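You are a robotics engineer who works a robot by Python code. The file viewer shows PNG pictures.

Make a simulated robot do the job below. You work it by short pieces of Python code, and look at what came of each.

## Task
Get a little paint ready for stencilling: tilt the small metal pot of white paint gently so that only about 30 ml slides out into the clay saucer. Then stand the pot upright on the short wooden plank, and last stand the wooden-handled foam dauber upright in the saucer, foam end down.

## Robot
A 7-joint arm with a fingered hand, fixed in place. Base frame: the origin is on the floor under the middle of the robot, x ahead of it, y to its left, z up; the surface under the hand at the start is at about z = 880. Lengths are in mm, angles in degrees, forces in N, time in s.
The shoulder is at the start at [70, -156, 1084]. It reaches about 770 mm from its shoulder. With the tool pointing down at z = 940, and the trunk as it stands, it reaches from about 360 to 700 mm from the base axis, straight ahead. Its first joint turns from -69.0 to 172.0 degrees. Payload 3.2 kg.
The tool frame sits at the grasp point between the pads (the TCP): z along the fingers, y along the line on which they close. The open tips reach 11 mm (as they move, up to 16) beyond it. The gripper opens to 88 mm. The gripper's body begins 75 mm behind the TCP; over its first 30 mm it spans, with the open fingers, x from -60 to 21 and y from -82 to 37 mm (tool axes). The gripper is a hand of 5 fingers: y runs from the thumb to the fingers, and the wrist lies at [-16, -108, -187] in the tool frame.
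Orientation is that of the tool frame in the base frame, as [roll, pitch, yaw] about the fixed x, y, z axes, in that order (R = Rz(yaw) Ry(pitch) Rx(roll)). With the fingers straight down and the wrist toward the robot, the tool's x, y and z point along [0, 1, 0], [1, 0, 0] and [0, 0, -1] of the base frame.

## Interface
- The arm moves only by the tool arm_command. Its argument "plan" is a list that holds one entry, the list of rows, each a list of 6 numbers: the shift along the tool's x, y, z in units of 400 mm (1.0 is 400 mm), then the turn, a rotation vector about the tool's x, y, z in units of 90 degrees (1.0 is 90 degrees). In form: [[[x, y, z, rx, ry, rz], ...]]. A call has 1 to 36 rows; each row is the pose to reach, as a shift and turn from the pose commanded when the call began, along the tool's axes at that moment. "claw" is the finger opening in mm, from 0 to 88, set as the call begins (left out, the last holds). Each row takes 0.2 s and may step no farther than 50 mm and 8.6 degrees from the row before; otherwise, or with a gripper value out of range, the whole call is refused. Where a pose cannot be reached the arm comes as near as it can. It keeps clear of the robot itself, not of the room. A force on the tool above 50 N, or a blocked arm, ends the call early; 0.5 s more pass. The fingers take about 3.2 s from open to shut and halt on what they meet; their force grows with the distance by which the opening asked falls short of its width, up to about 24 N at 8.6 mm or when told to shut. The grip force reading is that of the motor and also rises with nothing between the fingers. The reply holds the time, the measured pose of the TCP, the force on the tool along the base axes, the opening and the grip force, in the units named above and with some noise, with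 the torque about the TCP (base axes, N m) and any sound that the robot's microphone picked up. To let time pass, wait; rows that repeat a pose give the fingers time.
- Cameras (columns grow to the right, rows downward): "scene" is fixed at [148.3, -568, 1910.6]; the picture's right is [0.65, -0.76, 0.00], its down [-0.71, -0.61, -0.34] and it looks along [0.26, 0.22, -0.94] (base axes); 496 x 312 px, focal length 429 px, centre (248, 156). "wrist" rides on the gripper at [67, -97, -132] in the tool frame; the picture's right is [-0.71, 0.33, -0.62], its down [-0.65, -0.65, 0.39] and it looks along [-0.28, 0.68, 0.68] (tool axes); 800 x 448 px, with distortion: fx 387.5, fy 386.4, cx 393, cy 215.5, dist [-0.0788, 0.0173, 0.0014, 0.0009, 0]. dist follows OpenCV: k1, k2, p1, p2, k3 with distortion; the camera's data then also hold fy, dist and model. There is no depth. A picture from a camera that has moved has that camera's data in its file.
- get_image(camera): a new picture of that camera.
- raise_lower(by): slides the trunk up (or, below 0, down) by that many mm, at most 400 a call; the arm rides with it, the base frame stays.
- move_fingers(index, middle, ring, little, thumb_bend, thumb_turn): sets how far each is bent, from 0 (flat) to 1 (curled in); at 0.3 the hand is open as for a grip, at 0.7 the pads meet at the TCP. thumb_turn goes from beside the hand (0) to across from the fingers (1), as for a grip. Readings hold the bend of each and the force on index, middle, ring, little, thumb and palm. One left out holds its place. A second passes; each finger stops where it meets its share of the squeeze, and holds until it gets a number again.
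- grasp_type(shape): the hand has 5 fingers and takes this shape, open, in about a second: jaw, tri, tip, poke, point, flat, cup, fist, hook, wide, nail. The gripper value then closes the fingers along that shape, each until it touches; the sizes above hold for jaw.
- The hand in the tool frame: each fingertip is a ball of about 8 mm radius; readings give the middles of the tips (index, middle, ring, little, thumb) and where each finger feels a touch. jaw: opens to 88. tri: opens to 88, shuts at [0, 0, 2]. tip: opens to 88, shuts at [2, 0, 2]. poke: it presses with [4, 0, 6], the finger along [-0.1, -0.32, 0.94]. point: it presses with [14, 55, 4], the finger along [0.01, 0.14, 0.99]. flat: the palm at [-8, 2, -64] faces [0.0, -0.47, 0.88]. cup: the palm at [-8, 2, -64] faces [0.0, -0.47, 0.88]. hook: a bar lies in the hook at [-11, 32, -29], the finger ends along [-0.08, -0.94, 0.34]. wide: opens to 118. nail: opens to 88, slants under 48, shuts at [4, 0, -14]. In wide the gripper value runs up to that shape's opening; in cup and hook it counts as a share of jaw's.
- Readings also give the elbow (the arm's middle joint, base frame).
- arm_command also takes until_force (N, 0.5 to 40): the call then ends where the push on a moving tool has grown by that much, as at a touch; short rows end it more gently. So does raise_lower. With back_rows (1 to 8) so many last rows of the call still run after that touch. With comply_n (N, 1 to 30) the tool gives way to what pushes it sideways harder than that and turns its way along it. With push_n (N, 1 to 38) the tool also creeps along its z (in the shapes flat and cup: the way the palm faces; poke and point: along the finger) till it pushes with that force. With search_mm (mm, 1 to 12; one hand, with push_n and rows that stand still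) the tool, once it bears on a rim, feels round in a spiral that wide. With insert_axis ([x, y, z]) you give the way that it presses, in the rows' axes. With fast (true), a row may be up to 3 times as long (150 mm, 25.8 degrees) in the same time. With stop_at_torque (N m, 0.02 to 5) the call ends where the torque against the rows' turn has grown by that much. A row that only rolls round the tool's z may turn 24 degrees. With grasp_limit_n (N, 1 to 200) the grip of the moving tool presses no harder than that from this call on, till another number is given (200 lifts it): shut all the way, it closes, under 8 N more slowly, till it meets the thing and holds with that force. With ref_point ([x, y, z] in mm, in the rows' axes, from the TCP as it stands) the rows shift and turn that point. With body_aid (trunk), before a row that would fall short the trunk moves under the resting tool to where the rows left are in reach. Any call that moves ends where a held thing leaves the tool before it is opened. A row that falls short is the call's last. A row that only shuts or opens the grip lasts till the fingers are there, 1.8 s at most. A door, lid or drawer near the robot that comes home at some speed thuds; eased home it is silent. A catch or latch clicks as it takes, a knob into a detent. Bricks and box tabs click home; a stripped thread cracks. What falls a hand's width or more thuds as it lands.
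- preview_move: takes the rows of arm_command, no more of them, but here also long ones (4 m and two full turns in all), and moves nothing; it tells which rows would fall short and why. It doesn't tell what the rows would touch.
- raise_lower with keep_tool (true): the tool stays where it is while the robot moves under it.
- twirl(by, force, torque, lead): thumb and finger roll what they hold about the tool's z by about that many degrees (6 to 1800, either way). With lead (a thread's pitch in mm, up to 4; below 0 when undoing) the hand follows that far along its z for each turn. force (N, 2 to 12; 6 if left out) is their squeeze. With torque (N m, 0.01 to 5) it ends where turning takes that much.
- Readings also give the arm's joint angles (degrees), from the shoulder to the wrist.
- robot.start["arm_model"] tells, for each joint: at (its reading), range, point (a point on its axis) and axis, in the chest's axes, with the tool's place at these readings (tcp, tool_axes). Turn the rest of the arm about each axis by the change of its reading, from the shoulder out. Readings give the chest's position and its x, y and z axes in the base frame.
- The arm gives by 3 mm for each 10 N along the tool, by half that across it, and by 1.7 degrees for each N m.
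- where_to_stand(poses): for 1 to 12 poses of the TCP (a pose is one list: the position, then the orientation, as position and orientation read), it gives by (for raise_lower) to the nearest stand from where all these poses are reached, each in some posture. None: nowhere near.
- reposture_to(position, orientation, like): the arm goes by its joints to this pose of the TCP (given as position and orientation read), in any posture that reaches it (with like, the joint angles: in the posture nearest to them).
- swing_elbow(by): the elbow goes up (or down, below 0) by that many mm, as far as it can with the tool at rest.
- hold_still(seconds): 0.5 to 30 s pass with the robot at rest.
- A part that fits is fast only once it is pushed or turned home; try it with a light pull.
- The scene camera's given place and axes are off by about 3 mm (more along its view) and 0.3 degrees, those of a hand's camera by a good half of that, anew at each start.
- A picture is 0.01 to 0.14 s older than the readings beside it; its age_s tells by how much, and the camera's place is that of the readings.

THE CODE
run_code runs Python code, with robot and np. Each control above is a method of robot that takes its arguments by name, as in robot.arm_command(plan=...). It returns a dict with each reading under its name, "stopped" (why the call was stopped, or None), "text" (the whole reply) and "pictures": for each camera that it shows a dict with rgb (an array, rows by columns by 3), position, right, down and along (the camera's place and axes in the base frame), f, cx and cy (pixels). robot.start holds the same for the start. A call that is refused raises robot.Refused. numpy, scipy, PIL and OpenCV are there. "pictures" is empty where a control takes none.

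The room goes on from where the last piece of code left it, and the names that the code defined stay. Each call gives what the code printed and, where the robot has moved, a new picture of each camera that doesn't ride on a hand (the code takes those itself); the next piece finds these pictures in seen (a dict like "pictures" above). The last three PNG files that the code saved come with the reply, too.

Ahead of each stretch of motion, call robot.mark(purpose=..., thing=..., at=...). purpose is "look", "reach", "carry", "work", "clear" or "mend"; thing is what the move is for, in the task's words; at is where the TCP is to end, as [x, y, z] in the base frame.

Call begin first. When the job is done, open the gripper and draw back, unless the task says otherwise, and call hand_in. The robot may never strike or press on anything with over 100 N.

Request:
begin()

```text
The code runs in /workdir/runs/start0.
clock: 0.0
position: [434.9, -130.8, 1177.2]
orientation: [-179.9, -0.1, 90.0]
contact_force: [-0.9, 0.9, -0.9]
torque: [0.0, 0.02, -0.03]
opening: 88.0
gripper_force: 0.1
shape: jaw
bend: [0.3, 0.3, 0.3, 0.3, 0.3, 0.98]
finger forces: [0.0, 0.0, 0.1, 0.0, 0.0, 0.0]
fingertips: [[8.5, 50.0, -1.1], [-9.4, 52.4, 3.3], [-27.8, 51.5, -0.7], [-45.9, 47.4, -20.0], [-0.3, -52.7, 1.7]]
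joint angles: [167.8, 51.8, 54.2, 105.6, 112.7, 82.3, -135.6]
elbow: [120.3, -338.3, 1247.7]
trunk travel left (down, up): [-710.0, 130.0]
chest position: [0.8, -2.7, 1083.2]
chest axes: [[1.0, 0.0, -0.0003], [0.0, 1.0, 0.0013], [0.0003, -0.0013, 1.0]]
at 0 s; pictures: scene
```

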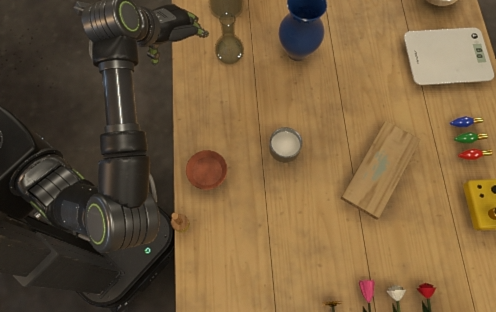

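```python
from PIL import Image
import cv2, json
print({k:(v if k!='pictures' else None) for k,v in robot.start.items()})
a=robot.get_image(camera='scene'); b=robot.get_image(camera='wrist')
print(a.keys())
S=a['pictures']['scene']; W=b['pictures']['wrist']
print({k:v for k,v in S.items() if k!='rgb'});print({k:v for k,v in W.items() if k!='rgb'})
Image.fromarray(S['rgb']).resize((1488,936),Image.LANCZOS).save('s.png')
Image.fromarray(W['rgb']).save('w.png')
```

```text
{'stopped': None, 'text': 'clock: 0.0\nposition: [434.9, -130.8, 1177.2]\norientation: [-179.9, -0.1, 90.0]\ncontact_force: [-0.9, 0.9, -0.9]\ntorque: [0.0, 0.02, -0.03]\nopening: 88.0\ngripper_force: 0.1\nshape: jaw\nbend: [0.3, 0.3, 0.3, 0.3, 0.3, 0.98]\nfinger forces: [0.0, 0.0, 0.1, 0.0, 0.0, 0.0]\nfingertips: [[8.5, 50.0, -1.1], [-9.4, 52.4, 3.3], [-27.8, 51.5, -0.7], [-45.9, 47.4, -20.0], [-0.3, -52.7, 1.7]]\njoint angles: [167.8, 51.8, 54.2, 105.6, 112.7, 82.3, -135.6]\nelbow: [120.3, -338.3, 1247.7]\ntrunk travel left (down, up): [-710.0, 130.0]\nchest position: [0.8, -2.7, 1083.2]\nchest axes: [[1.0, 0.0, -0.0003], [0.0, 1.0, 0.0013], [0.0003, -0.0013, 1.0]]', 'clock': 0.0, 'position': [434.9, -130.8, 1177.2], 'orientation': [-179.9, -0.1, 90.0], 'contact_force': [-0.9, 0.9, -0.9], 'torque': [0.0, 0.02, -0.03], 'opening': 88.0, 'gripper_force': 0.1, 'shape': 'jaw', 'bend': [0.3, 0.3, 0.3, 0.3, 0.3, 0.98], 'finger forces': [0.0, 0.0, 0.1, 0.0, 0.0, 0.0], 'fingertips': [[8.5, 50.0, -1.1], [-9.4, 52.4, 3.3], [-27.8, 51.5, -0.7], [-45.9, 47.4, -20.0], [-0.3, -52.7, 1.7]], 'joint angles': [167.8, 51.8, 54.2, 105.6, 112.7, 82.3, -135.6], 'elbow': [120.3, -338.3, 1247.7], 'trunk travel left (down, up)': [-710.0, 130.0], 'chest position': [0.8, -2.7, 1083.2], 'chest axes': [[1.0, 0.0, -0.0003], [0.0, 1.0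, 0.0013], [0.0003, -0.0013, 1.0]], 'pictures': None, 'arm_model': {'at': [167.81, 51.81, 54.17, 105.56, 112.68, 82.3, -135.58], 'range': [[-66.0, 170.0], [-23.0, 147.0], [-147.0, 147.0], [2.0, 144.0], [-164.0, 164.0], [-115.0, 115.0], [-172.0, 172.0]], 'point': [[69.7, -88.7, 0.4], [69.7, -154.3, 0.5], [79.4, -212.8, 45.6], [122.0, -335.3, 165.0], [193.3, -285.6, 215.9], [326.2, -142.8, 281.3], [359.3, -142.8, 237.4]], 'axis': [[0.0, -1.0, 0.0013], [0.9775, -0.0003, -0.2109], [0.1304, -0.7851, 0.6055], [-0.6955, 0.3628, 0.6202], [0.6457, 0.6942, 0.3181], [-0.5589, 0.7135, -0.4225], [0.6021, -0.0012, -0.7985]], 'slides': [False, False, False, False, False, False, False], 'tcp': [434.0, -126.9, 94.5], 'tool_axes': [[-0.0001, 1.0, -0.0016], [1.0, 0.0001, 0.0003], [0.0003, -0.0016, -1.0]]}}
dict_keys(['stopped', 'text', 'taken', 'pictures'])
{'position': array([ 148.3, -568. , 1910.6]), 'right': array([ 0.6514, -0.7588,  0.    ]), 'down': array([-0.713 , -0.6121, -0.3419]), 'along': array([ 0.2594,  0.2227, -0.9397]), 'f': 428.6, 'cx': 248.0, 'cy': 156.0, 'age_s': 0.084}
{'position': array([ 337.1,  -63.1, 1310.5]), 'right': array([ 0.3314, -0.7077,  0.6239]), 'down': array([-0.6541, -0.6489, -0.3886]), 'along': array([ 0.6799, -0.2793, -0.6779]), 'f': 387.5, 'cx': 393.0, 'cy': 215.5, 'fy': 386.4, 'dist': array([-0.0788,  0.0173,  0.0014,  0.0009,  0.    ]), 'model': 'radial', 'age_s': 0.038}
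at 0 s; pictures: s.png, w.png
```

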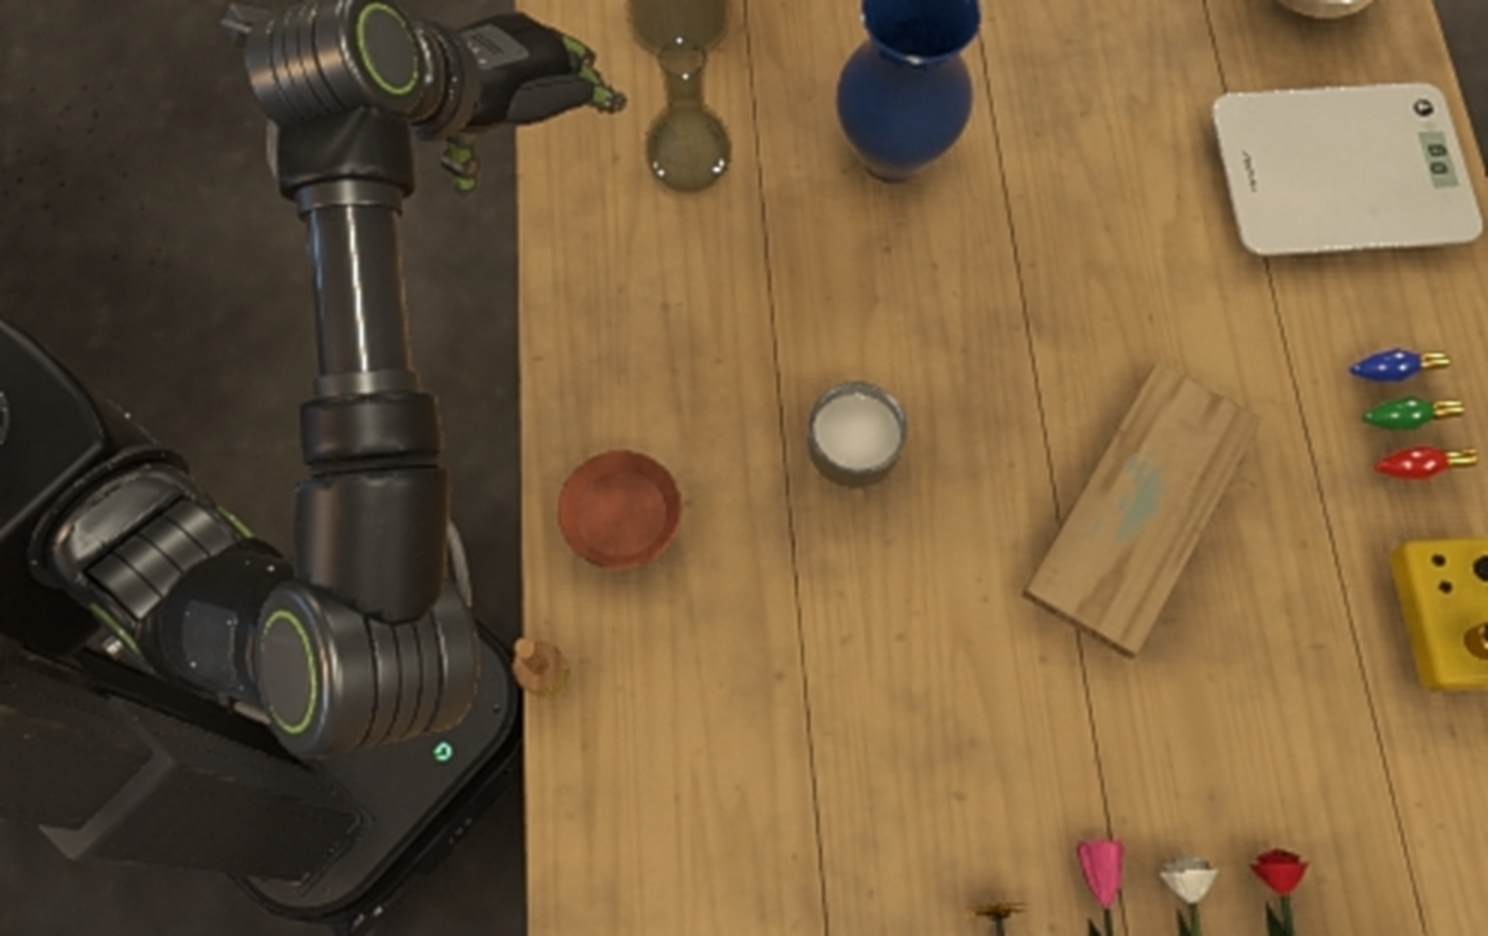

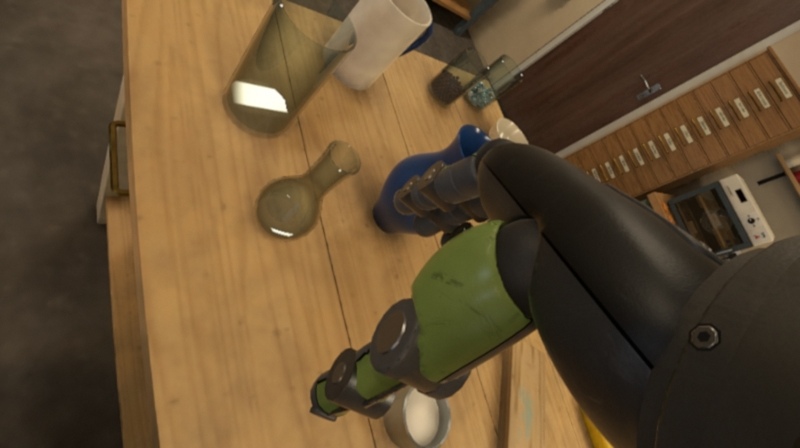

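```python
def grab(cam,n=8):
    ps=[robot.get_image(camera=cam)['pictures'][cam] for _ in range(n)]
    P=dict(ps[-1]); P['rgb']=np.mean([p['rgb'].astype(float) for p in ps],0).round().astype(np.uint8); return P
def crop(P,x0,y0,x1,y1,s,name=None,gain=1.0,grid=10):
    im=cv2.resize(np.clip(P['rgb'][y0:y1,x0:x1]*gain,0,255).astype(np.uint8),None,fx=s,fy=s,interpolation=cv2.INTER_CUBIC).copy()
    if grid:
        for x in range((x0//grid+1)*grid,x1,grid):
            X=int((x-x0+.5)*s); cv2.line(im,(X,0),(X,8),(255,255,255),1); cv2.putText(im,str(x),(X-12,20),0,.38,(255,255,255),1)
        for y in range((y0//grid+1)*grid,y1,grid):
            Y=int((y-y0+.5)*s); cv2.line(im,(0,Y),(8,Y),(255,255,255),1); cv2.putText(im,str(y),(10,Y+4),0,.38,(255,255,255),1)
    if name: Image.fromarray(im).save(name)
    return im
def ray(P,u,v):
    if 'dist' in P:
        K=np.array([[P['f'],0,P['cx']],[0,P['fy'],P['cy']],[0,0,1]])
        x,y=cv2.undistortPoints(np.array([[[u,v]]],float),K,np.array(P['dist']))[0,0]
    else: x,y=(u-P['cx'])/P['f'],(v-P['cy'])/P['f']
    d=P['along']+x*P['right']+y*P['down']; return d/np.linalg.norm(d)
def onz(P,u,v,z):
    d=ray(P,u,v); return P['position']+d*(z-P['position'][2])/d[2]
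def proj(P,X):
    X=np.atleast_2d(X)-P['position']; z=X@P['along']; x=X@P['right']/z; y=X@P['down']/z
    if 'dist' in P:
        k1,k2,p1,p2,k3=P['dist']; r2=x*x+y*y; k=1+k1*r2+k2*r2**2+k3*r2**3
        x,y=x*k+2*p1*x*y+p2*(r2+2*x*x), y*k+p1*(r2+2*y*y)+2*p2*x*y
    return np.stack([P['cx']+P['f']*x,P['cy']+P.get('fy',P['f'])*y],1)
S0=grab('scene');W0=grab('wrist')
crop(S0,160,115,320,245,8,'a.png',1.2)
crop(S0,260,118,312,170,16,'b.png',1.2,5)
crop(W0,370,370,470,448,10,'c.png',1.5)
for n,uv in dict(pot=(285,147),saucer=(206,170),dauber=(181,223),p1=(342,198),p2=(377,217),p3=(420,139),p4=(386,121),vase=(298,50),flask=(229,52)).items(): print(n,onz(S0,*uv,880).round())
```

```text
pot [ 514. -380.  880.]
saucer [ 335. -268.  880.]
dauber [ 196. -313.  880.]
p1 [ 500. -572.  880.]
p2 [ 517. -665.  880.]
p3 [ 759. -632.  880.]
p4 [ 744. -536.  880.]
vase [ 765. -224.  880.]
flask [634. -81. 880.]
at 0 s; pictures: a.png, b.png, c.png
```

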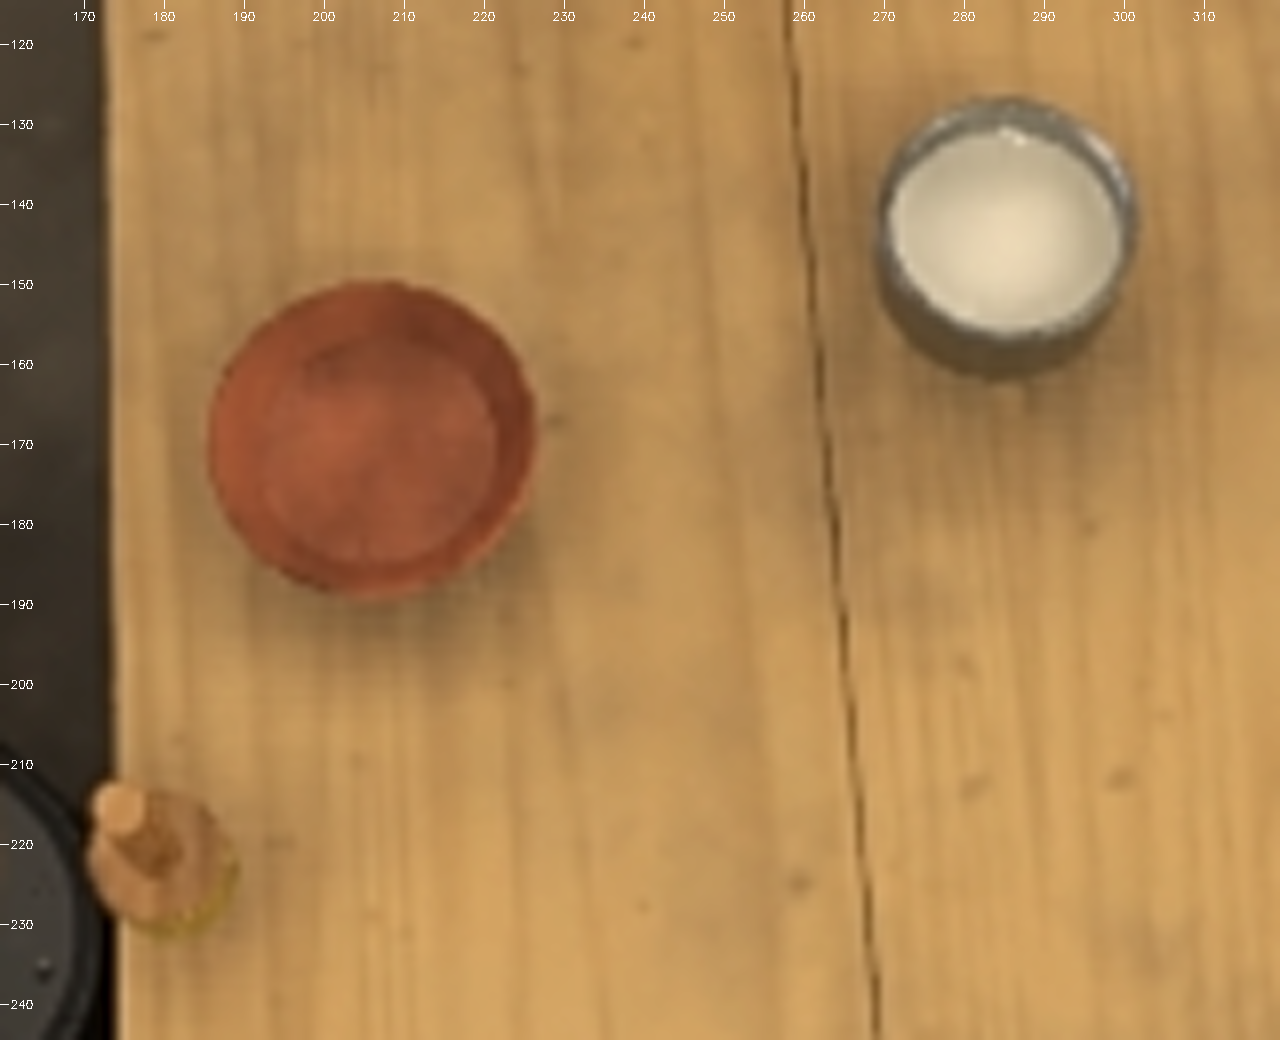

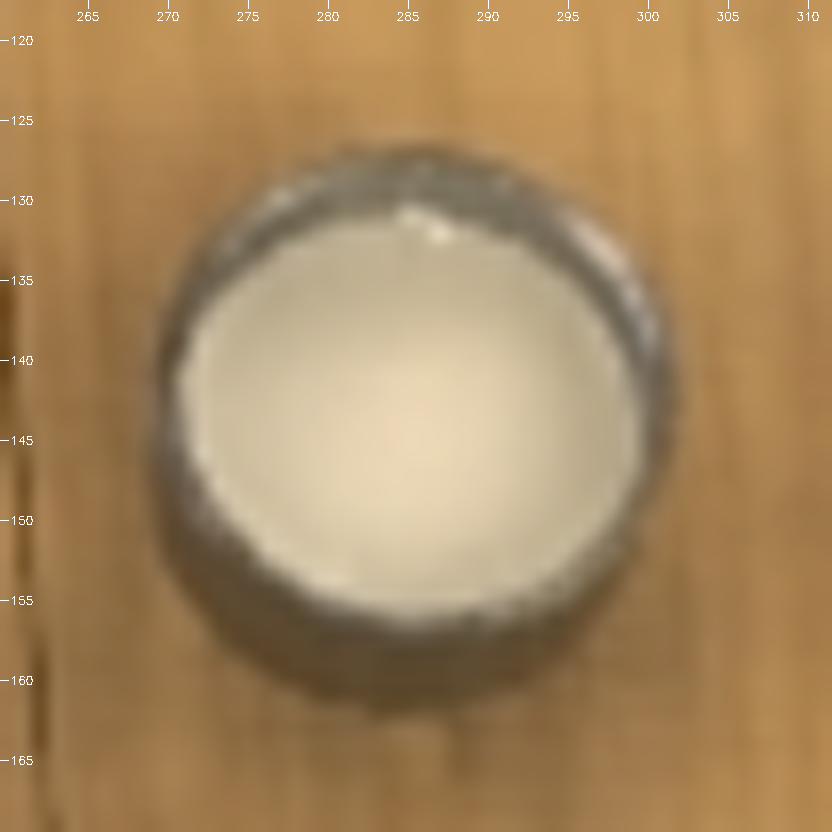

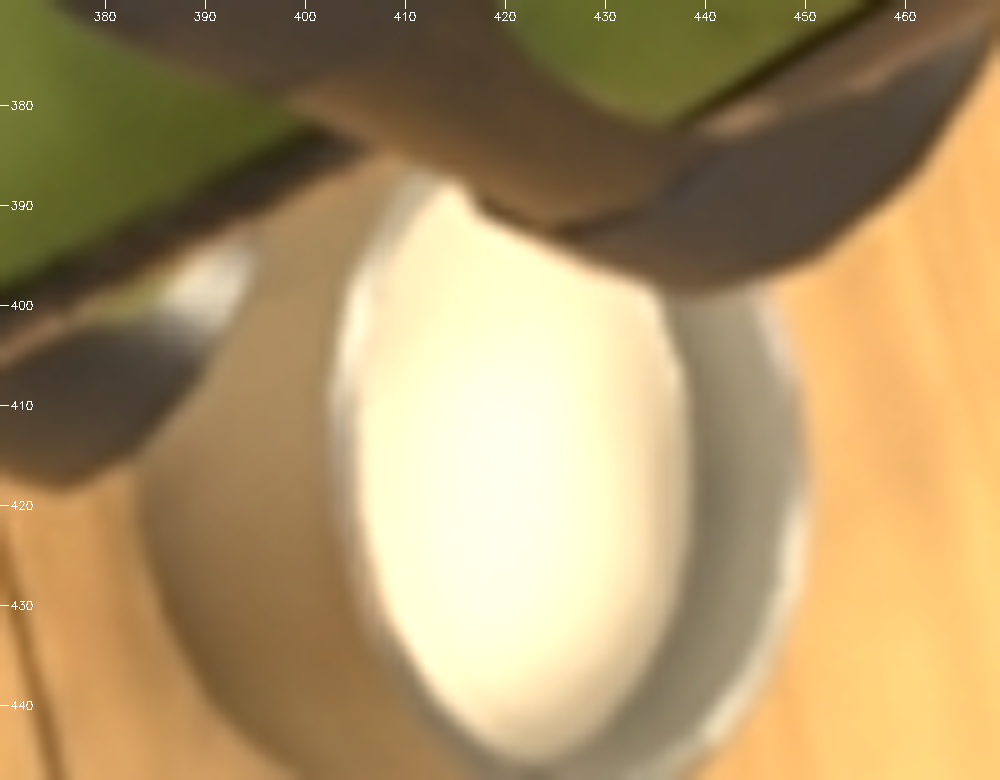

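```python
from scipy.optimize import least_squares
from scipy.spatial.transform import Rotation as Rot, Slerp
def cp(pts,x0,y0,s): return [(x/s+x0-.5,y/s+y0-.5) for x,y in pts]
def cres(P,pts,c,z,r): return [np.linalg.norm(onz(P,u,v,z)[:2]-c)-r for u,v in pts]
sr=cp([(410,143),(300,168),(220,222),(165,320),(155,390),(550,185),(640,260),(682,380),(660,490),(600,570),(420,636)],260,118,16)
sb=cp([(170,560),(230,645),(300,690),(400,712),(500,690),(580,630)],260,118,16)
sp=cp([(400,212),(300,235),(220,300),(180,380),(520,235),(600,310),(640,420)],260,118,16)
wr=cp([(400,170),(350,260),(328,400),(338,550),(380,670),(450,760),(760,290),(800,380),(812,480),(795,620),(740,720),(680,770)],370,370,10)
wb=cp([(135,480),(150,590),(200,700),(270,770)],370,370,10)
wp=cp([(660,295),(690,400),(692,500),(665,630),(610,725)],370,370,10)
def f(p):
    c=p[:2]; return cres(S0,sr,c,p[2],p[3])+cres(W0,wr,c,p[2],p[3])+cres(S0,sb,c,p[4],p[5])+cres(W0,wb,c,p[4],p[5])+cres(S0,sp,c,p[6],p[7])+cres(W0,wp,c,p[6],p[7])
r=least_squares(f,[500,-390,925,38,880,38,905,36]); print(r.x.round(1),np.std(r.fun))
ss=cp([(370,279),(280,310),(220,380),(207,450),(235,530),(300,585),(370,600),(460,570),(520,500),(538,430),(510,345),(440,292)],160,115,8)
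sf=cp([(380,335),(300,375),(262,450),(290,530),(380,563),(460,530),(497,440),(465,365)],160,115,8)
for z in (890,895,900,905): print(z,least_squares(lambda p:cres(S0,ss,p[:2],z,p[2]),[335,-268,50]).x.round(1))
print(least_squares(lambda p:cres(S0,sf,p[:2],884,p[2]),[335,-268,50]).x.round(1))
crop(S0,160,200,205,245,20,'a.png',1.2,5)
crop(S0,330,110,435,230,8,'b.png',1.2)
```

```text
[ 508.9 -380.7  926.    40.7  886.3   39.   909.3   36.9] 0.6663413933847374
890 [ 335.2 -268.9   52.1]
895 [ 334.2 -270.3   51.9]
900 [ 333.3 -271.8   51.6]
905 [ 332.4 -273.3   51.4]
[ 334.9 -272.    37.4]
at 0 s; pictures: a.png, b.png
```

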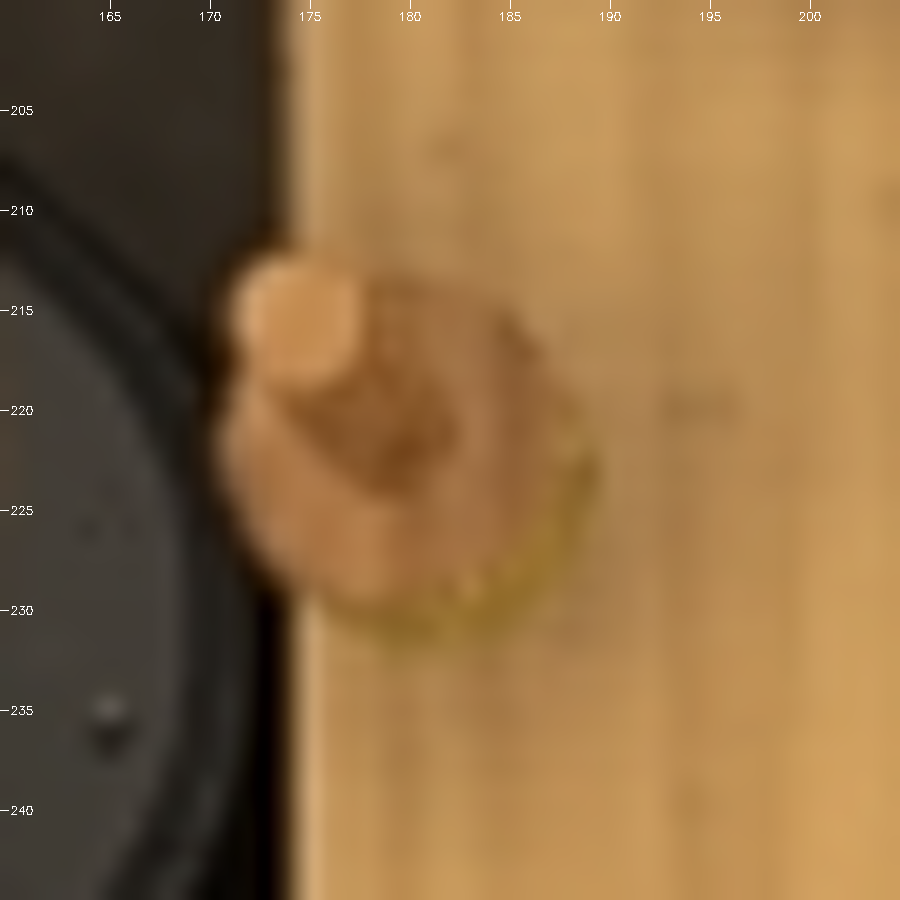

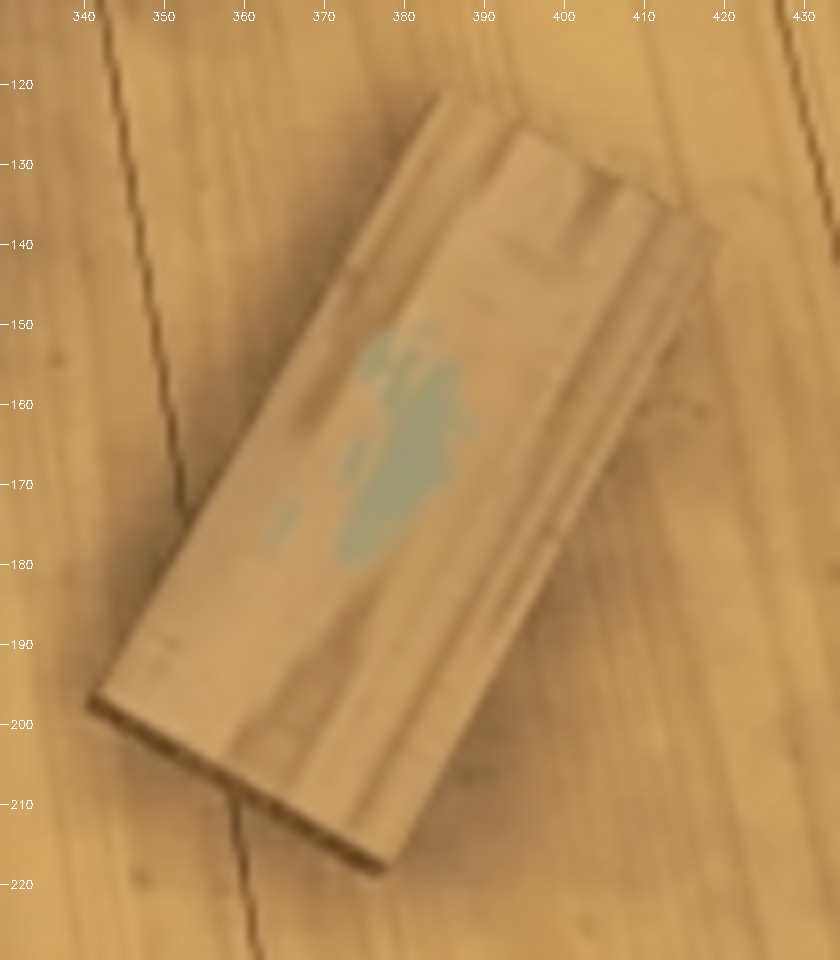

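```python
AM=robot.start['arm_model']
def fk(q,chest=np.array([0.8,-2.7,1083.2])):
    R=np.eye(3); t=np.zeros(3); pts=[]
    for i in range(7):
        p=np.array(AM['point'][i]); a=np.array(AM['axis'][i]); a=a/np.linalg.norm(a)
        pts.append(R@p+t+chest)
        Ri=Rot.from_rotvec(a*np.radians(q[i]-AM['at'][i])).as_matrix()
        t=t+R@(p-Ri@p); R=R@Ri
    return R@np.array(AM['tcp'])+t+chest, R@np.array(AM['tool_axes']).T, pts
def Rof(o): return Rot.from_euler('xyz',o,degrees=True).as_matrix()
def oof(R): return Rot.from_matrix(R).as_euler('xyz',degrees=True)
def Rg(psi,tilt,pitch=0):
    # psi: azimuth of tool y; tilt>0: +x side of the tool raised; pitch>0: fingers lean outward
    R0=np.array([[0,1,0],[1,0,0],[0,0,-1.]]).T
    return Rot.from_euler('z',psi,degrees=True).as_matrix()@R0@Rot.from_euler('x',-pitch,degrees=True).as_matrix()@Rot.from_euler('y',tilt,degrees=True).as_matrix()
print(Rg(0,30).round(2))
cmd=[np.array(robot.start['position']),Rof(robot.start['orientation'])]
def rows_of(poses,base=None):
    p0,R0=base or cmd
    return [list(map(float,np.r_[R0.T@(p-p0)/400, Rot.from_matrix(R0.T@R).as_rotvec(degrees=True)/90])) for p,R in poses]
pl=[onz(S0,*uv,898) for uv in cp([(92,688),(388,862),(726,235),(447,88)],330,110,8)]
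print(np.round(pl),np.mean(pl,0))
print(onz(S0,*cp([(85,708)],330,110,8)[0],880),onz(S0,*cp([(380,879)],330,110,8)[0],880))
G=np.array([509,-381,908.])
for psi,psi2 in ((-30,-10),(-30,-30),(-10,10),(-50,-50)):
    seq=[(G+[-15,-25,90],Rg(psi,30)),(G,Rg(psi,30)),(G+[0,0,60],Rg(psi,30)),(np.array([320,-315,965.]),Rg(psi2,30)),(np.array([320,-315,965.]),Rg(psi2,-15)),(np.array([320,-315,965.]),Rg(psi2,30)),(np.array([595,-605,965.]),Rg(-70,30)),(np.array([595,-605,926.]),Rg(-70,30))]
    r=robot.preview_move(plan=[rows_of(seq)]); print(psi,psi2,r)
```

```text
[[ 0.    1.    0.  ]
 [ 0.87  0.    0.5 ]
 [ 0.5   0.   -0.87]]
[[ 498. -566.  898.]
 [ 512. -665.  898.]
 [ 749. -631.  898.]
 [ 734. -534.  898.]] [ 623.27304847 -599.29625269  898.        ]
[ 497.28055935 -568.4037996   880.        ] [ 512.59140188 -668.11086918  880.        ]
-30 -10 {'stopped': None, 'text': 'would fall short: row 5, 6 (row 5: joint 4 at its end (1 is at the shoulder); short by 2.0 mm and 19.0 degrees; another posture of the arm reaches the last pose; with body_aid the robot looks for a place from which the rows are in reach)\nfingertips at the last pose, as now bent (base frame): [[619.0, -648.0, 934.0], [606.0, -655.0, 921.0], [589.0, -660.0, 915.0], [564.0, -665.0, 922.0], [578.0, -553.0, 926.0]]', 'would fall short': 'row 5, 6 (row 5: joint 4 at its end (1 is at the shoulder); short by 2.0 mm and 19.0 degrees; another posture of the arm reaches the last pose; with body_aid the robot looks for a place from which the rows are in reach)', 'fingertips at the last pose, as now bent (base frame)': [[619.0, -648.0, 934.0], [606.0, -655.0, 921.0], [589.0, -660.0, 915.0], [564.0, -665.0, 922.0], [578.0, -553.0, 926.0]], 'pictures': {}}
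-30 -30 {'stopped': None, 'text': 'would fall short: row 4, 5, 6 (row 4: joint 2, 4 at its end (1 is at the shoulder); short by 7.0 mm and 0.0 degrees; another posture of the arm reaches the last pose; with body_aid the robot looks for a place from which the rows are in reach)\nfingertips at the last pose, as now bent (base frame): [[619.0, -648.0, 934.0], [606.0, -655.0, 921.0], [589.0, -660.0, 915.0], [564.0, -665.0, 922.0], [578.0, -553.0, 926.0]]', 'would fall short': 'row 4, 5, 6 (row 4: joint 2, 4 at its end (1 is at the shoulder); short by 7.0 mm and 0.0 degrees; another posture of the arm reaches the last pose; with body_aid the robot looks for a place from which the rows are in reach)', 'fingertips at the last pose, as now bent (base frame)': [[619.0, -648.0, 934.0], [606.0, -655.0, 921.0], [589.0, -660.0, 915.0], [564.0, -665.0, 922.0], [578.0, -553.0, 926.0]], 'pictures': {}}
-10 10 {'stopped': None, 'text': 'would fall short: row 4, 5, 6, 7 (row 4: joint 1, 7 at its end (1 is at the shoulder); short by 90.0 mm and 9.0 degrees; another posture of the arm reaches the last pose; with body_aid the robot looks for a place from which the rows are in reach)\nfingertips at the last pose, as now bent (base frame): [[619.0, -648.0, 934.0], [606.0, -655.0, 921.0], [589.0, -660.0, 915.0], [564.0, -665.0, 922.0], [578.0, -553.0, 926.0]]', 'would fall short': 'row 4, 5, 6, 7 (row 4: joint 1, 7 at its end (1 is at the shoulder); short by 90.0 mm and 9.0 degrees; another posture of the arm reaches the last pose; with body_aid the robot looks for a place from which the rows are in reach)', 'fingertips at the last pose, as now bent (base frame)': [[619.0, -648.0, 934.0], [606.0, -655.0, 921.0], [589.0, -660.0, 915.0], [564.0, -665.0, 922.0], [578.0, -553.0, 926.0]], 'pictures':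 {}}
-50 -50 {'stopped': None, 'text': 'would fall short: row 4, 5, 6, 7 (row 4: joint 4 at its end (1 is at the shoulder); short by 61.0 mm and 0.0 degrees; another posture of the arm reaches the last pose; with body_aid the robot looks for a place from which the rows are in reach)\nfingertips at the last pose, as now bent (base frame): [[619.0, -648.0, 934.0], [606.0, -655.0, 921.0], [589.0, -660.0, 915.0], [564.0, -665.0, 922.0], [578.0, -553.0, 926.0]]', 'would fall short': 'row 4, 5, 6, 7 (row 4: joint 4 at its end (1 is at the shoulder); short by 61.0 mm and 0.0 degrees; another posture of the arm reaches the last pose; with body_aid the robot looks for a place from which the rows are in reach)', 'fingertips at the last pose, as now bent (base frame)': [[619.0, -648.0, 934.0], [606.0, -655.0, 921.0], [589.0, -660.0, 915.0], [564.0, -665.0, 922.0], [578.0, -553.0, 926.0]], 'pictures': {}}
at 0 s; pictures: scene
```

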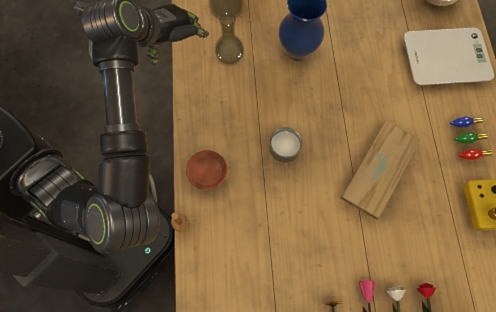

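```python
LO=np.array([a for a,b in AM['range']]);HI=np.array([b for a,b in AM['range']])
def ik(p,R,q0,dz=0,w=0.02,qref=None):
    ch=np.array([0.8,-2.7,1083.2+dz]); qref=q0 if qref is None else qref
    def f(q):
        P,Q,pts=fk(q,ch); return np.r_[P-p,3*Rot.from_matrix(R.T@Q).as_rotvec(degrees=True),w*(q-qref)]
    r=least_squares(f,np.clip(q0,LO+.1,HI-.1),bounds=(LO,HI),max_nfev=40)
    return r.x,np.linalg.norm(r.fun[:6]),fk(r.x,ch)[2]
rng=np.random.default_rng(0)
def best(p,R,dz,seeds):
    ch=np.array([0.8,-2.7,1083.2+dz]); out=[]
    for s in seeds:
        def f(q):
            P,Q,pts=fk(q,ch); m=np.minimum(q-LO,HI-q)
            return np.r_[P-p,3*Rot.from_matrix(R.T@Q).as_rotvec(degrees=True),0.05*np.maximum(0,35-m),0.05*max(0,1080-pts[3][2])]
        r=least_squares(f,np.clip(s,LO+.1,HI-.1),bounds=(LO,HI),max_nfev=40)
        e=np.linalg.norm(r.fun[:6]); out.append((e>1,-np.minimum(r.x-LO,HI-r.x).min(),e,r.x))
    out.sort(key=lambda a:a[:2]); o=out[0]; pts=fk(o[3],ch)[2]
    return f"err {o[2]:.1f} margin {-o[1]:.0f} q {o[3].round()} elbow {pts[3].round()} wrist {pts[5].round()}"
np.set_printoptions(suppress=True,linewidth=200)
seeds=[np.array(AM['at']),np.array([100,70,50,110,90,50,-90.])]
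import time;t=time.time()
for dz in (0,120):
    print('dz',dz)
    for psi in (-60,-30,0): print('grasp',psi,best(G,Rg(psi,30),dz,seeds))
    for psi in (-60,-30,0,30):
        xh=Rg(psi,0)[:,0]; p=np.array([334,-271,965.])-50*xh
        for tl in (30,-15): print('pour',psi,tl,best(p,Rg(psi,tl),dz,seeds))
    for psi in (-80,-60,-45): print('plank',psi,best(np.array([595,-603,926.]),Rg(psi,30),dz,seeds))
print(time.time()-t)
```

```text
dz 0
grasp -60 err 0.0 margin 29 q [ 94.  97.  82. 115.  51.  56. -79.] elbow [  66. -407. 1080.] wrist [ 362. -341. 1062.]
grasp -30 err 0.0 margin 35 q [  91.   99.   85.  102.   90.   40. -137.] elbow [  59. -407. 1081.] wrist [ 362. -420. 1062.]
grasp 0 err 28.3 margin 0 q [ 170.  103.   19.   89.  100.   60. -172.] elbow [  89. -401. 1033.] wrist [ 385. -455. 1071.]
pour -60 30 err 63.6 margin 0 q [  94.  139.  107.  144.   94.   72. -108.] elbow [ -99. -340. 1079.] wrist [ 194. -336. 1159.]
pour -60 -15 err 34.2 margin 0 q [170.  70.  21. 142.  83. 115. -72.] elbow [ 113. -387. 1174.] wrist [ 302. -153. 1132.]
pour -30 30 err 7.4 margin 0 q [ 106.  147.   93.  144.   98.   63. -144.] elbow [-116. -316. 1032.] wrist [ 171. -360. 1124.]
pour -30 -15 err 24.7 margin 0 q [  81.  111.  119.  144.   75.   97. -124.] elbow [   8. -398. 1108.] wrist [ 265. -247. 1166.]
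pour 0 30 err 2.1 margin 0 q [ 133.  133.   74.  123.  104.   83. -172.] elbow [ -32. -359.  977.] wrist [ 227. -427. 1120.]
pour 0 -15 err 9.7 margin 0 q [  90.  125.  108.  144.   82.   71. -163.] elbow [ -50. -376. 1092.] wrist [ 237. -298. 1156.]
pour 30 30 err 54.4 margin 0 q [ 170.  125.   47.  111.  100.  105. -172.] elbow [  68. -373.  958.] wrist [ 304. -424. 1143.]
pour 30 -15 err 45.5 margin 0 q [  46.  136.  136.  144.   90.   37. -172.] elbow [ -33. -345. 1213.] wrist [ 255. -284. 1135.]
plank -80 err 0.0 margin 38 q [ 103.   62.   62.   40.   83.   43. -103.] elbow [ 207. -366. 1102.] wrist [ 471. -516. 1080.]
plank -60 err 0.8 margin 13 q [  91.   55.   83.   15.  111.   44. -156.] elbow [ 235. -346. 1083.] wrist [ 448. -562. 1079.]
plank -45 err 19.3 margin 0 q [  80.   59.  121.   19.   91.   49. -172.] elbow [ 221. -356. 1073.] wrist [ 431. -576. 1075.]
dz 120
grasp -60 err 0.0 margin 36 q [104.  90.  50. 108.  31.  42. -58.] elbow [  95. -406. 1192.] wrist [ 362. -341. 1062.]
grasp -30 err 0.0 margin 34 q [  94.   92.   61.   94.   89.   19. -138.] elbow [  88. -406. 1191.] wrist [ 362. -420. 1062.]
grasp 0 err 42.2 margin 0 q [ 170.  108.    4.   88.   92.   45. -172.] elbow [  85. -394. 1125.] wrist [ 383. -435. 1080.]
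pour -60 30 err 59.7 margin 0 q [ 68. 143.  73. 144.  53.  16. -94.] elbow [-102. -328. 1264.] wrist [ 154. -344. 1100.]
pour -60 -15 err 16.5 margin 0 q [162.   7.  -7. 144.  96.  42. -56.] elbow [ 175. -189. 1429.] wrist [ 291. -187. 1148.]
pour -30 30 err 0.1 margin 1 q [  60.  142.   83.  143.   94.   10. -148.] elbow [ -87. -330. 1291.] wrist [ 162. -353. 1119.]
pour -30 -15 err 31.0 margin 0 q [  89.  108.   79.  144.   47.   85. -114.] elbow [  19. -402. 1200.] wrist [ 277. -246. 1156.]
pour 0 30 err 29.2 margin 0 q [ 124.  137.   59.  127.   90.   66. -172.] elbow [ -60. -344. 1100.] wrist [ 237. -400. 1138.]
pour 0 -15 err 13.6 margin 0 q [  77.  124.   87.  144.   55.   49. -152.] elbow [ -44. -378. 1229.] wrist [ 240. -303. 1153.]
pour 30 30 err 85.9 margin 0 q [ 144.  121.   44.  118.   90.   81. -172.] elbow [  21. -380. 1102.] wrist [ 317. -381. 1166.]
pour 30 -15 err 0.1 margin 8 q [ 25. 133. 123. 136. -72.  -8. -27.] elbow [  21. -354. 1349.] wrist [ 249. -340. 1150.]
plank -80 err 0.1 margin 21 q [  83.   51.   51.   23.  109.   26. -108.] elbow [ 241. -336. 1166.] wrist [ 470. -515. 1080.]
plank -60 err 11.2 margin 8 q [  74.   52.   75.   12.  136.   29. -164.] elbow [ 237. -335. 1147.] wrist [ 440. -550. 1078.]
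plank -45 err 28.9 margin 10 q [ 80.  48.  -1.  12.  53. -35. -21.] elbow [ 230. -341. 1147.] wrist [ 424. -564. 1077.]
2.1211469173431396
at 0 s; pictures: none, as the robot has not moved
```

```python
PT=np.array(AM['point']);AX=np.array(AM['axis']);AX/=np.linalg.norm(AX,axis=1)[:,None];AT=np.array(AM['at'])
KS=[np.array([[0,-a[2],a[1]],[a[2],0,-a[0]],[-a[1],a[0],0]]) for a in AX];KS2=[k@k for k in KS]
TCP0=np.array(AM['tcp']);TA=np.array(AM['tool_axes']).T;I3=np.eye(3)
def fkj(q,dz=0):
    R=I3;t=np.array([0.8,-2.7,1083.2+dz]);pts=np.zeros((7,3));ax=np.zeros((7,3));d=np.radians(q-AT);s=np.sin(d);c=1-np.cos(d)
    for i in range(7):
        pts[i]=R@PT[i]+t;ax[i]=R@AX[i];R=R@(I3+s[i]*KS[i]+c[i]*KS2[i]);t=pts[i]-R@PT[i]
    P=R@TCP0+t
    J=np.r_[np.cross(ax,P-pts).T*np.pi/180,3*ax.T]
    return P,R@TA,pts,J
def rv(R):
    return Rot.from_matrix(R).as_rotvec(degrees=True)
def ik2(p,R,q,dz=0,it=40):
    q=q.copy()
    for k in range(it):
        P,Q,pts,J=fkj(q,dz);e=np.r_[p-P,3*rv(R@Q.T)]
        Ji=J.T@np.linalg.inv(J@J.T+0.05*np.eye(6));dq=Ji@e
        if k<it-4:
            g=np.exp(-(q-LO)/12)-np.exp(-(HI-q)/12);dq+=(np.eye(7)-Ji@J)@g*12
        m=np.abs(dq).max()
        if m>15:dq*=15/m
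        q=np.clip(q+dq,LO,HI)
    P,Q,pts,J=fkj(q,dz);e=np.linalg.norm(np.r_[p-P,3*rv(R@Q.T)])
    return q,e,np.minimum(q-LO,HI-q).min(),pts
SC=np.array([334,-271.])
def pourpose(psi,al,th,pre=30,lipz=950,lipxy=None):
    R0=Rg(psi,pre);a=np.radians(psi+90+al);d=np.array([np.cos(a),np.sin(a),0]);ax=np.cross([0,0,1],d)
    Q=Rot.from_rotvec(ax*np.radians(th)).as_matrix()
    lip=np.r_[SC,lipz]-10*d
    return lip+Q@(-40*d-np.array([0,0,18])),Q@R0
res=[];t=time.time()
for dz in (-150,-75,0,120):
  for br,s in enumerate((np.array([95,110,85,120,80,55,-120.]),np.array([95,110,85,120,-90,-55,50.]))):
    for psi in range(-150,91,15):
      for al in (-40,-20,0,20,40):
        q=s;mm=99;ez=9999
        for th in (0,25,50):
            q,e,m,pts=ik2(*pourpose(psi,al,th),q,dz,25);mm=min(mm,m if e<1 else -e);ez=min(ez,pts[3][2])
            if mm<0:break
        if mm>0:res.append((dz,br,round(mm),psi,al,round(ez),q.round()))
for dz in (-150,-75,0,120):
  for br in (0,1):
    for r in sorted([r for r in res if r[0]==dz and r[1]==br],key=lambda r:-r[2])[:6]:print(r)
print(time.time()-t)
```

```text
(-150, 0, 7, 0, 0, 893, array([ 115.,   99.,  118.,  129.,   87.,  108., -164.]))
(-150, 0, 3, -15, 20, 896, array([ 114.,  109.,  119.,  141.,   80.,   96., -153.]))
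(-150, 0, 3, 0, 20, 901, array([ 121.,  113.,  111.,  137.,   88.,   87., -169.]))
(-150, 0, 1, -30, 20, 887, array([ 107.,  102.,  125.,  143.,   74.,  110., -137.]))
(-150, 1, 21, 30, 40, 891, array([120., 119.,  99., 123., -56., -64., -34.]))
(-150, 1, 20, 30, 20, 907, array([120., 112., 106., 124., -70., -77., -23.]))
(-150, 1, 18, 30, 0, 932, array([118., 101., 112., 121., -80., -95., -14.]))
(-150, 1, 16, 15, 0, 923, array([115., 101., 117., 126., -87., -99.,   1.]))
(-150, 1, 15, 45, 40, 906, array([118., 112.,  97., 113., -43., -70., -49.]))
(-150, 1, 13, 15, 20, 905, array([119., 114., 110., 131., -81., -79.,  -6.]))
(-75, 0, 3, 0, -20, 919, array([ 102.,  101.,  117.,  132.,   88.,  110., -156.]))
(-75, 0, 2, 0, 0, 930, array([ 110.,  113.,  109.,  142.,   82.,   94., -163.]))
(-75, 0, 0, -15, 0, 941, array([  99.,  110.,  120.,  144.,   80.,  101., -145.]))
(-75, 1, 24, 45, 40, 968, array([113., 120.,  88., 119., -43., -63., -61.]))
(-75, 1, 20, 45, 20, 972, array([115., 118.,  95., 124., -61., -68., -47.]))
(-75, 1, 18, 45, -20, 1007, array([110., 102., 106., 124., -82., -96., -23.]))
(-75, 1, 18, 45, 0, 987, array([113., 112., 101., 126., -74., -80., -34.]))
(-75, 1, 17, 30, -20, 996, array([104., 103., 113., 127., -86., -98.,  -8.]))
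(-75, 1, 17, 60, 40, 984, array([112., 111.,  86., 110., -33., -73., -73.]))
(0, 0, 5, -150, -40, 1105, array([142.,  87.,  57., 124., 116., 108.,  17.]))
(0, 0, 4, -150, -20, 1152, array([153.,  73.,  38., 115., 128., 111.,   8.]))
(0, 0, 4, -135, -40, 1101, array([142.,  88.,  58., 126., 115., 111.,   3.]))
(0, 0, 3, -150, 0, 1201, array([158.,  47.,  18., 109., 141., 109.,  -9.]))
(0, 0, 1, -150, 20, 1191, array([154.,  24.,  10., 107., 148., 109., -21.]))
(0, 0, 1, -135, -20, 1159, array([157.,  72.,  35., 119., 125., 114.,  -5.]))
(0, 1, 26, 60, 40, 1055, array([107., 114.,  76., 112., -32., -67., -86.]))
(0, 1, 23, 45, 40, 1041, array([109., 124.,  77., 121., -41., -56., -75.]))
(0, 1, 23, 60, 20, 1050, array([110., 117.,  82., 120., -52., -65., -72.]))
(0, 1, 19, 75, 40, 1069, array([105., 104.,  76., 103., -27., -78., -94.]))
(0, 1, 18, 60, -40, 1082, array([107.,  98.,  94., 123., -87., -97., -30.]))
(0, 1, 18, 60, 0, 1054, array([111., 116.,  88., 126., -71., -70., -56.]))
(120, 0, 8, -150, -40, 1200, array([124.,  91.,  52., 128.,  99.,  92.,  12.]))
(120, 0, 8, -150, -20, 1233, array([129.,  77.,  43., 118., 112.,  97.,   5.]))
(120, 0, 8, -135, -40, 1196, array([126.,  92.,  50., 130.,  97.,  95.,  -2.]))
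(120, 0, 8, -135, -20, 1238, array([135.,  76.,  37., 121., 109.,  99.,  -7.]))
(120, 0, 7, -150, 0, 1231, array([132.,  58.,  30., 110., 125.,  99.,  -3.]))
(120, 0, 7, -150, 20, 1229, array([130.,  37.,  21., 105., 133., 100.,  -9.]))
(120, 1, 38, 60, 40, 1179, array([ 101.,  109.,   59.,  106.,  -25.,  -57., -110.]))
(120, 1, 32, 75, 40, 1190, array([  95.,   98.,   63.,   97.,  -20.,  -69., -117.]))
(120, 1, 30, 75, 20, 1182, array([ 102.,  108.,   65.,  110.,  -42.,  -59., -104.]))
(120, 1, 26, 45, 40, 1162, array([ 105.,  121.,   57.,  115.,  -33.,  -45., -100.]))
(120, 1, 26, 60, 20, 1173, array([102., 117.,  65., 118., -50., -49., -92.]))
(120, 1, 26, 90, 40, 1193, array([  92.,   88.,   66.,   89.,  -20.,  -81., -122.]))
4.298859596252441
at 0 s; pictures: none, as the robot has not moved
```

```python
b=onz(S0,181.3,223.8,880);print('dauber base',b)
for z in (940,950,960,970,980):print(z,onz(S0,174.4,215.5,z).round(1))
DB=np.array([195,-315,945.])
res=[]
for dz in (0,60,120):
  for br,s in enumerate((np.array([95,110,85,120,80,55,-120.]),np.array([95,110,85,120,-60,-65,-50.]))):
    for psi in range(-180,180,15):
      for tl in (0,20,40):
        q,e,m,pts=ik2(DB,Rg(psi,tl),s,dz,30)
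        if e<1:res.append((dz,int(q[5]<0),round(m),psi,tl,pts[3].round(),q.round()))
for dz in (0,60,120):
  for br in (0,1):
    for r in sorted([r for r in res if r[0]==dz and r[1]==br],key=lambda r:-r[2])[:6]:print(r)
s=np.array([95,100,85,100,-90,-45,40.])
for dz in (0,60,120):
  for psi in (-30,-15,0,15,30):
    q,e,m,pts=ik2(G,Rg(psi,30),s,dz);print('grasp',dz,psi,q.round(),round(e,1),round(m),pts[3].round())
  for psi in (-80,-70,-60):
    q,e,m,pts=ik2(np.array([600,-602,926.]),Rg(psi,30),s,dz);print('plank',dz,psi,q.round(),round(e,1),round(m),pts[3].round())
```

```text
dauber base [ 195.21398233 -315.003541    880.        ]
940 [ 196.  -304.5  940. ]
950 [ 195.6 -307.2  950. ]
960 [ 195.1 -309.9  960. ]
970 [ 194.6 -312.6  970. ]
980 [ 194.1 -315.3  980. ]
(0, 0, 1, 150, 0, array([  -5., -388., 1142.]), array([ 61., 118., 121., 126., 130., 114.,  46.]))
(0, 1, 17, 45, 40, array([ -65., -365., 1112.]), array([ 79., 130.,  94., 112., -35., -96., -49.]))
(0, 1, 15, 75, 20, array([ -53., -372., 1118.]), array([  77.,  127.,  103.,  119.,  -42., -100.,  -73.]))
(0, 1, 13, 60, 20, array([ -80., -356., 1104.]), array([ 84., 134.,  99., 121., -43., -96., -63.]))
(0, 1, 13, 60, 40, array([ -31., -383., 1118.]), array([  73.,  122.,   98.,  109.,  -35., -102.,  -57.]))
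(0, 1, 13, 105, 0, array([ -61., -366., 1122.]), array([  77.,  129.,  107.,  124.,  -44., -102., -105.]))
(0, 1, 12, 90, 0, array([ -83., -353., 1104.]), array([ 85., 135., 102., 126., -45., -98., -94.]))
(60, 0, 7, 150, 0, array([  -1., -394., 1178.]), array([ 70., 115., 104., 127., 119., 108.,  45.]))
(60, 0, 4, 165, 0, array([  12., -397., 1182.]), array([ 64., 112., 109., 130., 115., 111.,  36.]))
(60, 0, 2, -180, 0, array([  21., -398., 1187.]), array([ 59., 111., 114., 134., 110., 113.,  27.]))
(60, 0, 1, -165, 0, array([  25., -398., 1192.]), array([ 55., 111., 119., 139., 105., 114.,  17.]))
(60, 1, 21, 75, 20, array([ -49., -376., 1168.]), array([ 79., 126.,  91., 119., -49., -93., -78.]))
(60, 1, 20, 45, 40, array([ -55., -372., 1167.]), array([ 78., 127.,  84., 110., -38., -89., -57.]))
(60, 1, 19, 60, 40, array([ -22., -388., 1165.]), array([ 76., 119.,  87., 108., -41., -96., -63.]))
(60, 1, 19, 105, 0, array([ -59., -369., 1170.]), array([  79.,  128.,   94.,  125.,  -52.,  -95., -109.]))
(60, 1, 17, 90, 20, array([ -23., -388., 1170.]), array([ 75., 119.,  94., 118., -51., -98., -85.]))
(60, 1, 16, 120, 0, array([ -37., -381., 1176.]), array([  75.,  123.,   97.,  124.,  -54.,  -99., -118.]))
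(120, 0, 14, 150, 0, array([   8., -399., 1216.]), array([ 77., 111.,  86., 125., 110., 101.,  43.]))
(120, 0, 10, 165, 0, array([  21., -402., 1217.]), array([ 74., 108.,  89., 128., 105., 105.,  35.]))
(120, 0, 8, -180, 0, array([  31., -404., 1218.]), array([ 72., 106.,  91., 132.,  99., 107.,  27.]))
(120, 0, 6, -165, 0, array([  36., -404., 1219.]), array([ 69., 105.,  93., 136.,  92., 109.,  18.]))
(120, 0, 6, 150, 20, array([  57., -407., 1202.]), array([ 80.,  99.,  81., 125., 103., 109.,  64.]))
(120, 0, 3, 165, 20, array([  64., -407., 1201.]), array([ 80.,  98.,  81., 130.,  96., 112.,  57.]))
(120, 1, 26, 60, 40, array([  -5., -395., 1212.]), array([ 78., 114.,  75., 103., -44., -89., -69.]))
(120, 1, 25, 45, 40, array([ -37., -382., 1217.]), array([ 79., 122.,  73., 106., -40., -82., -64.]))
(120, 1, 25, 75, 20, array([ -36., -383., 1219.]), array([ 79., 122.,  80., 116., -54., -85., -83.]))
(120, 1, 24, 90, 20, array([ -11., -393., 1216.]), array([ 79., 116.,  81., 115., -57., -91., -90.]))
(120, 1, 22, 120, 0, array([ -28., -386., 1219.]), array([  79.,  120.,   83.,  122.,  -62.,  -92., -121.]))
(120, 1, 21, 105, 0, array([ -49., -376., 1220.]), array([  80.,  125.,   82.,  123.,  -59.,  -87., -114.]))
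grasp 0 -30 [ 94.  99.  82. 102. -90. -41.  43.] 0.0 42 [  59. -407. 1080.]
grasp 0 -15 [ 96.  95.  81.  91. -67. -45.  11.] 0.0 52 [  78. -407. 1080.]
grasp 0 0 [ 97.  87.  79.  77. -51. -56. -14.] 0.0 59 [ 110. -404. 1083.]
grasp 0 15 [ 96.  77.  78.  59. -40. -70. -33.] 0.0 45 [ 155. -392. 1086.]
grasp 0 30 [ 92.  60.  76.  32. -33. -88. -51.] 0.0 27 [ 218. -359. 1084.]
plank 0 -80 [  93.   62.   83.   37. -107.  -46.   75.] 0.0 35 [ 212. -363. 1087.]
plank 0 -70 [ 92.  61.  84.  31. -92. -43.  53.] 0.0 29 [ 215. -361. 1085.]
plank 0 -60 [ 90.  53.  88.  12. -72. -44.  23.] 2.5 10 [ 242. -339. 1081.]
grasp 60 -30 [ 90.  97.  76.  99. -91. -30.  43.] 0.0 45 [  68. -407. 1137.]
grasp 60 -15 [ 92.  92.  74.  88. -60. -35.   3.] 0.0 55 [  87. -406. 1137.]
grasp 60 0 [ 92.  85.  73.  74. -42. -48. -24.] 0.0 62 [ 120. -402. 1137.]
grasp 60 15 [ 89.  74.  73.  56. -32. -64. -42.] 0.0 51 [ 165. -388. 1134.]
grasp 60 30 [ 83.  55.  73.  24. -25. -86. -59.] 0.0 22 [ 233. -345. 1117.]
plank 60 -80 [  85.   59.   79.   33. -102.  -38.   77.] 0.0 31 [ 220. -356. 1127.]
plank 60 -70 [ 83.  58.  82.  26. -84. -35.  50.] 0.0 24 [ 225. -352. 1122.]
plank 60 -60 [ 81.  53.  85.  12. -62. -37.  20.] 5.3 10 [ 241. -338. 1114.]
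grasp 120 -30 [ 85.  92.  69.  94. -90. -18.  42.] 0.0 50 [  88. -406. 1193.]
grasp 120 -15 [ 88.  87.  66.  83. -46. -26. -11.] 0.0 60 [ 107. -404. 1191.]
grasp 120 0 [ 85.  79.  67.  68. -28. -42. -37.] 0.0 66 [ 140. -397. 1187.]
grasp 120 15 [ 81.  68.  69.  48. -20. -61. -52.] 0.0 46 [ 186. -377. 1176.]
grasp 120 30 [ 74.  48.  71.  13. -16. -84. -66.] 5.7 11 [ 246. -325. 1143.]
plank 120 -80 [ 75.  48.  81.  15. -89. -30.  66.] 0.5 13 [ 249. -323. 1150.]
plank 120 -70 [ 73.  49.  83.  12. -70. -28.  40.] 4.9 10 [ 246. -326. 1147.]
plank 120 -60 [ 70.  47.  90.   4. -53. -32.  12.] 18.8 2 [ 249. -320. 1140.]
at 0 s; pictures: none, as the robot has not moved
```

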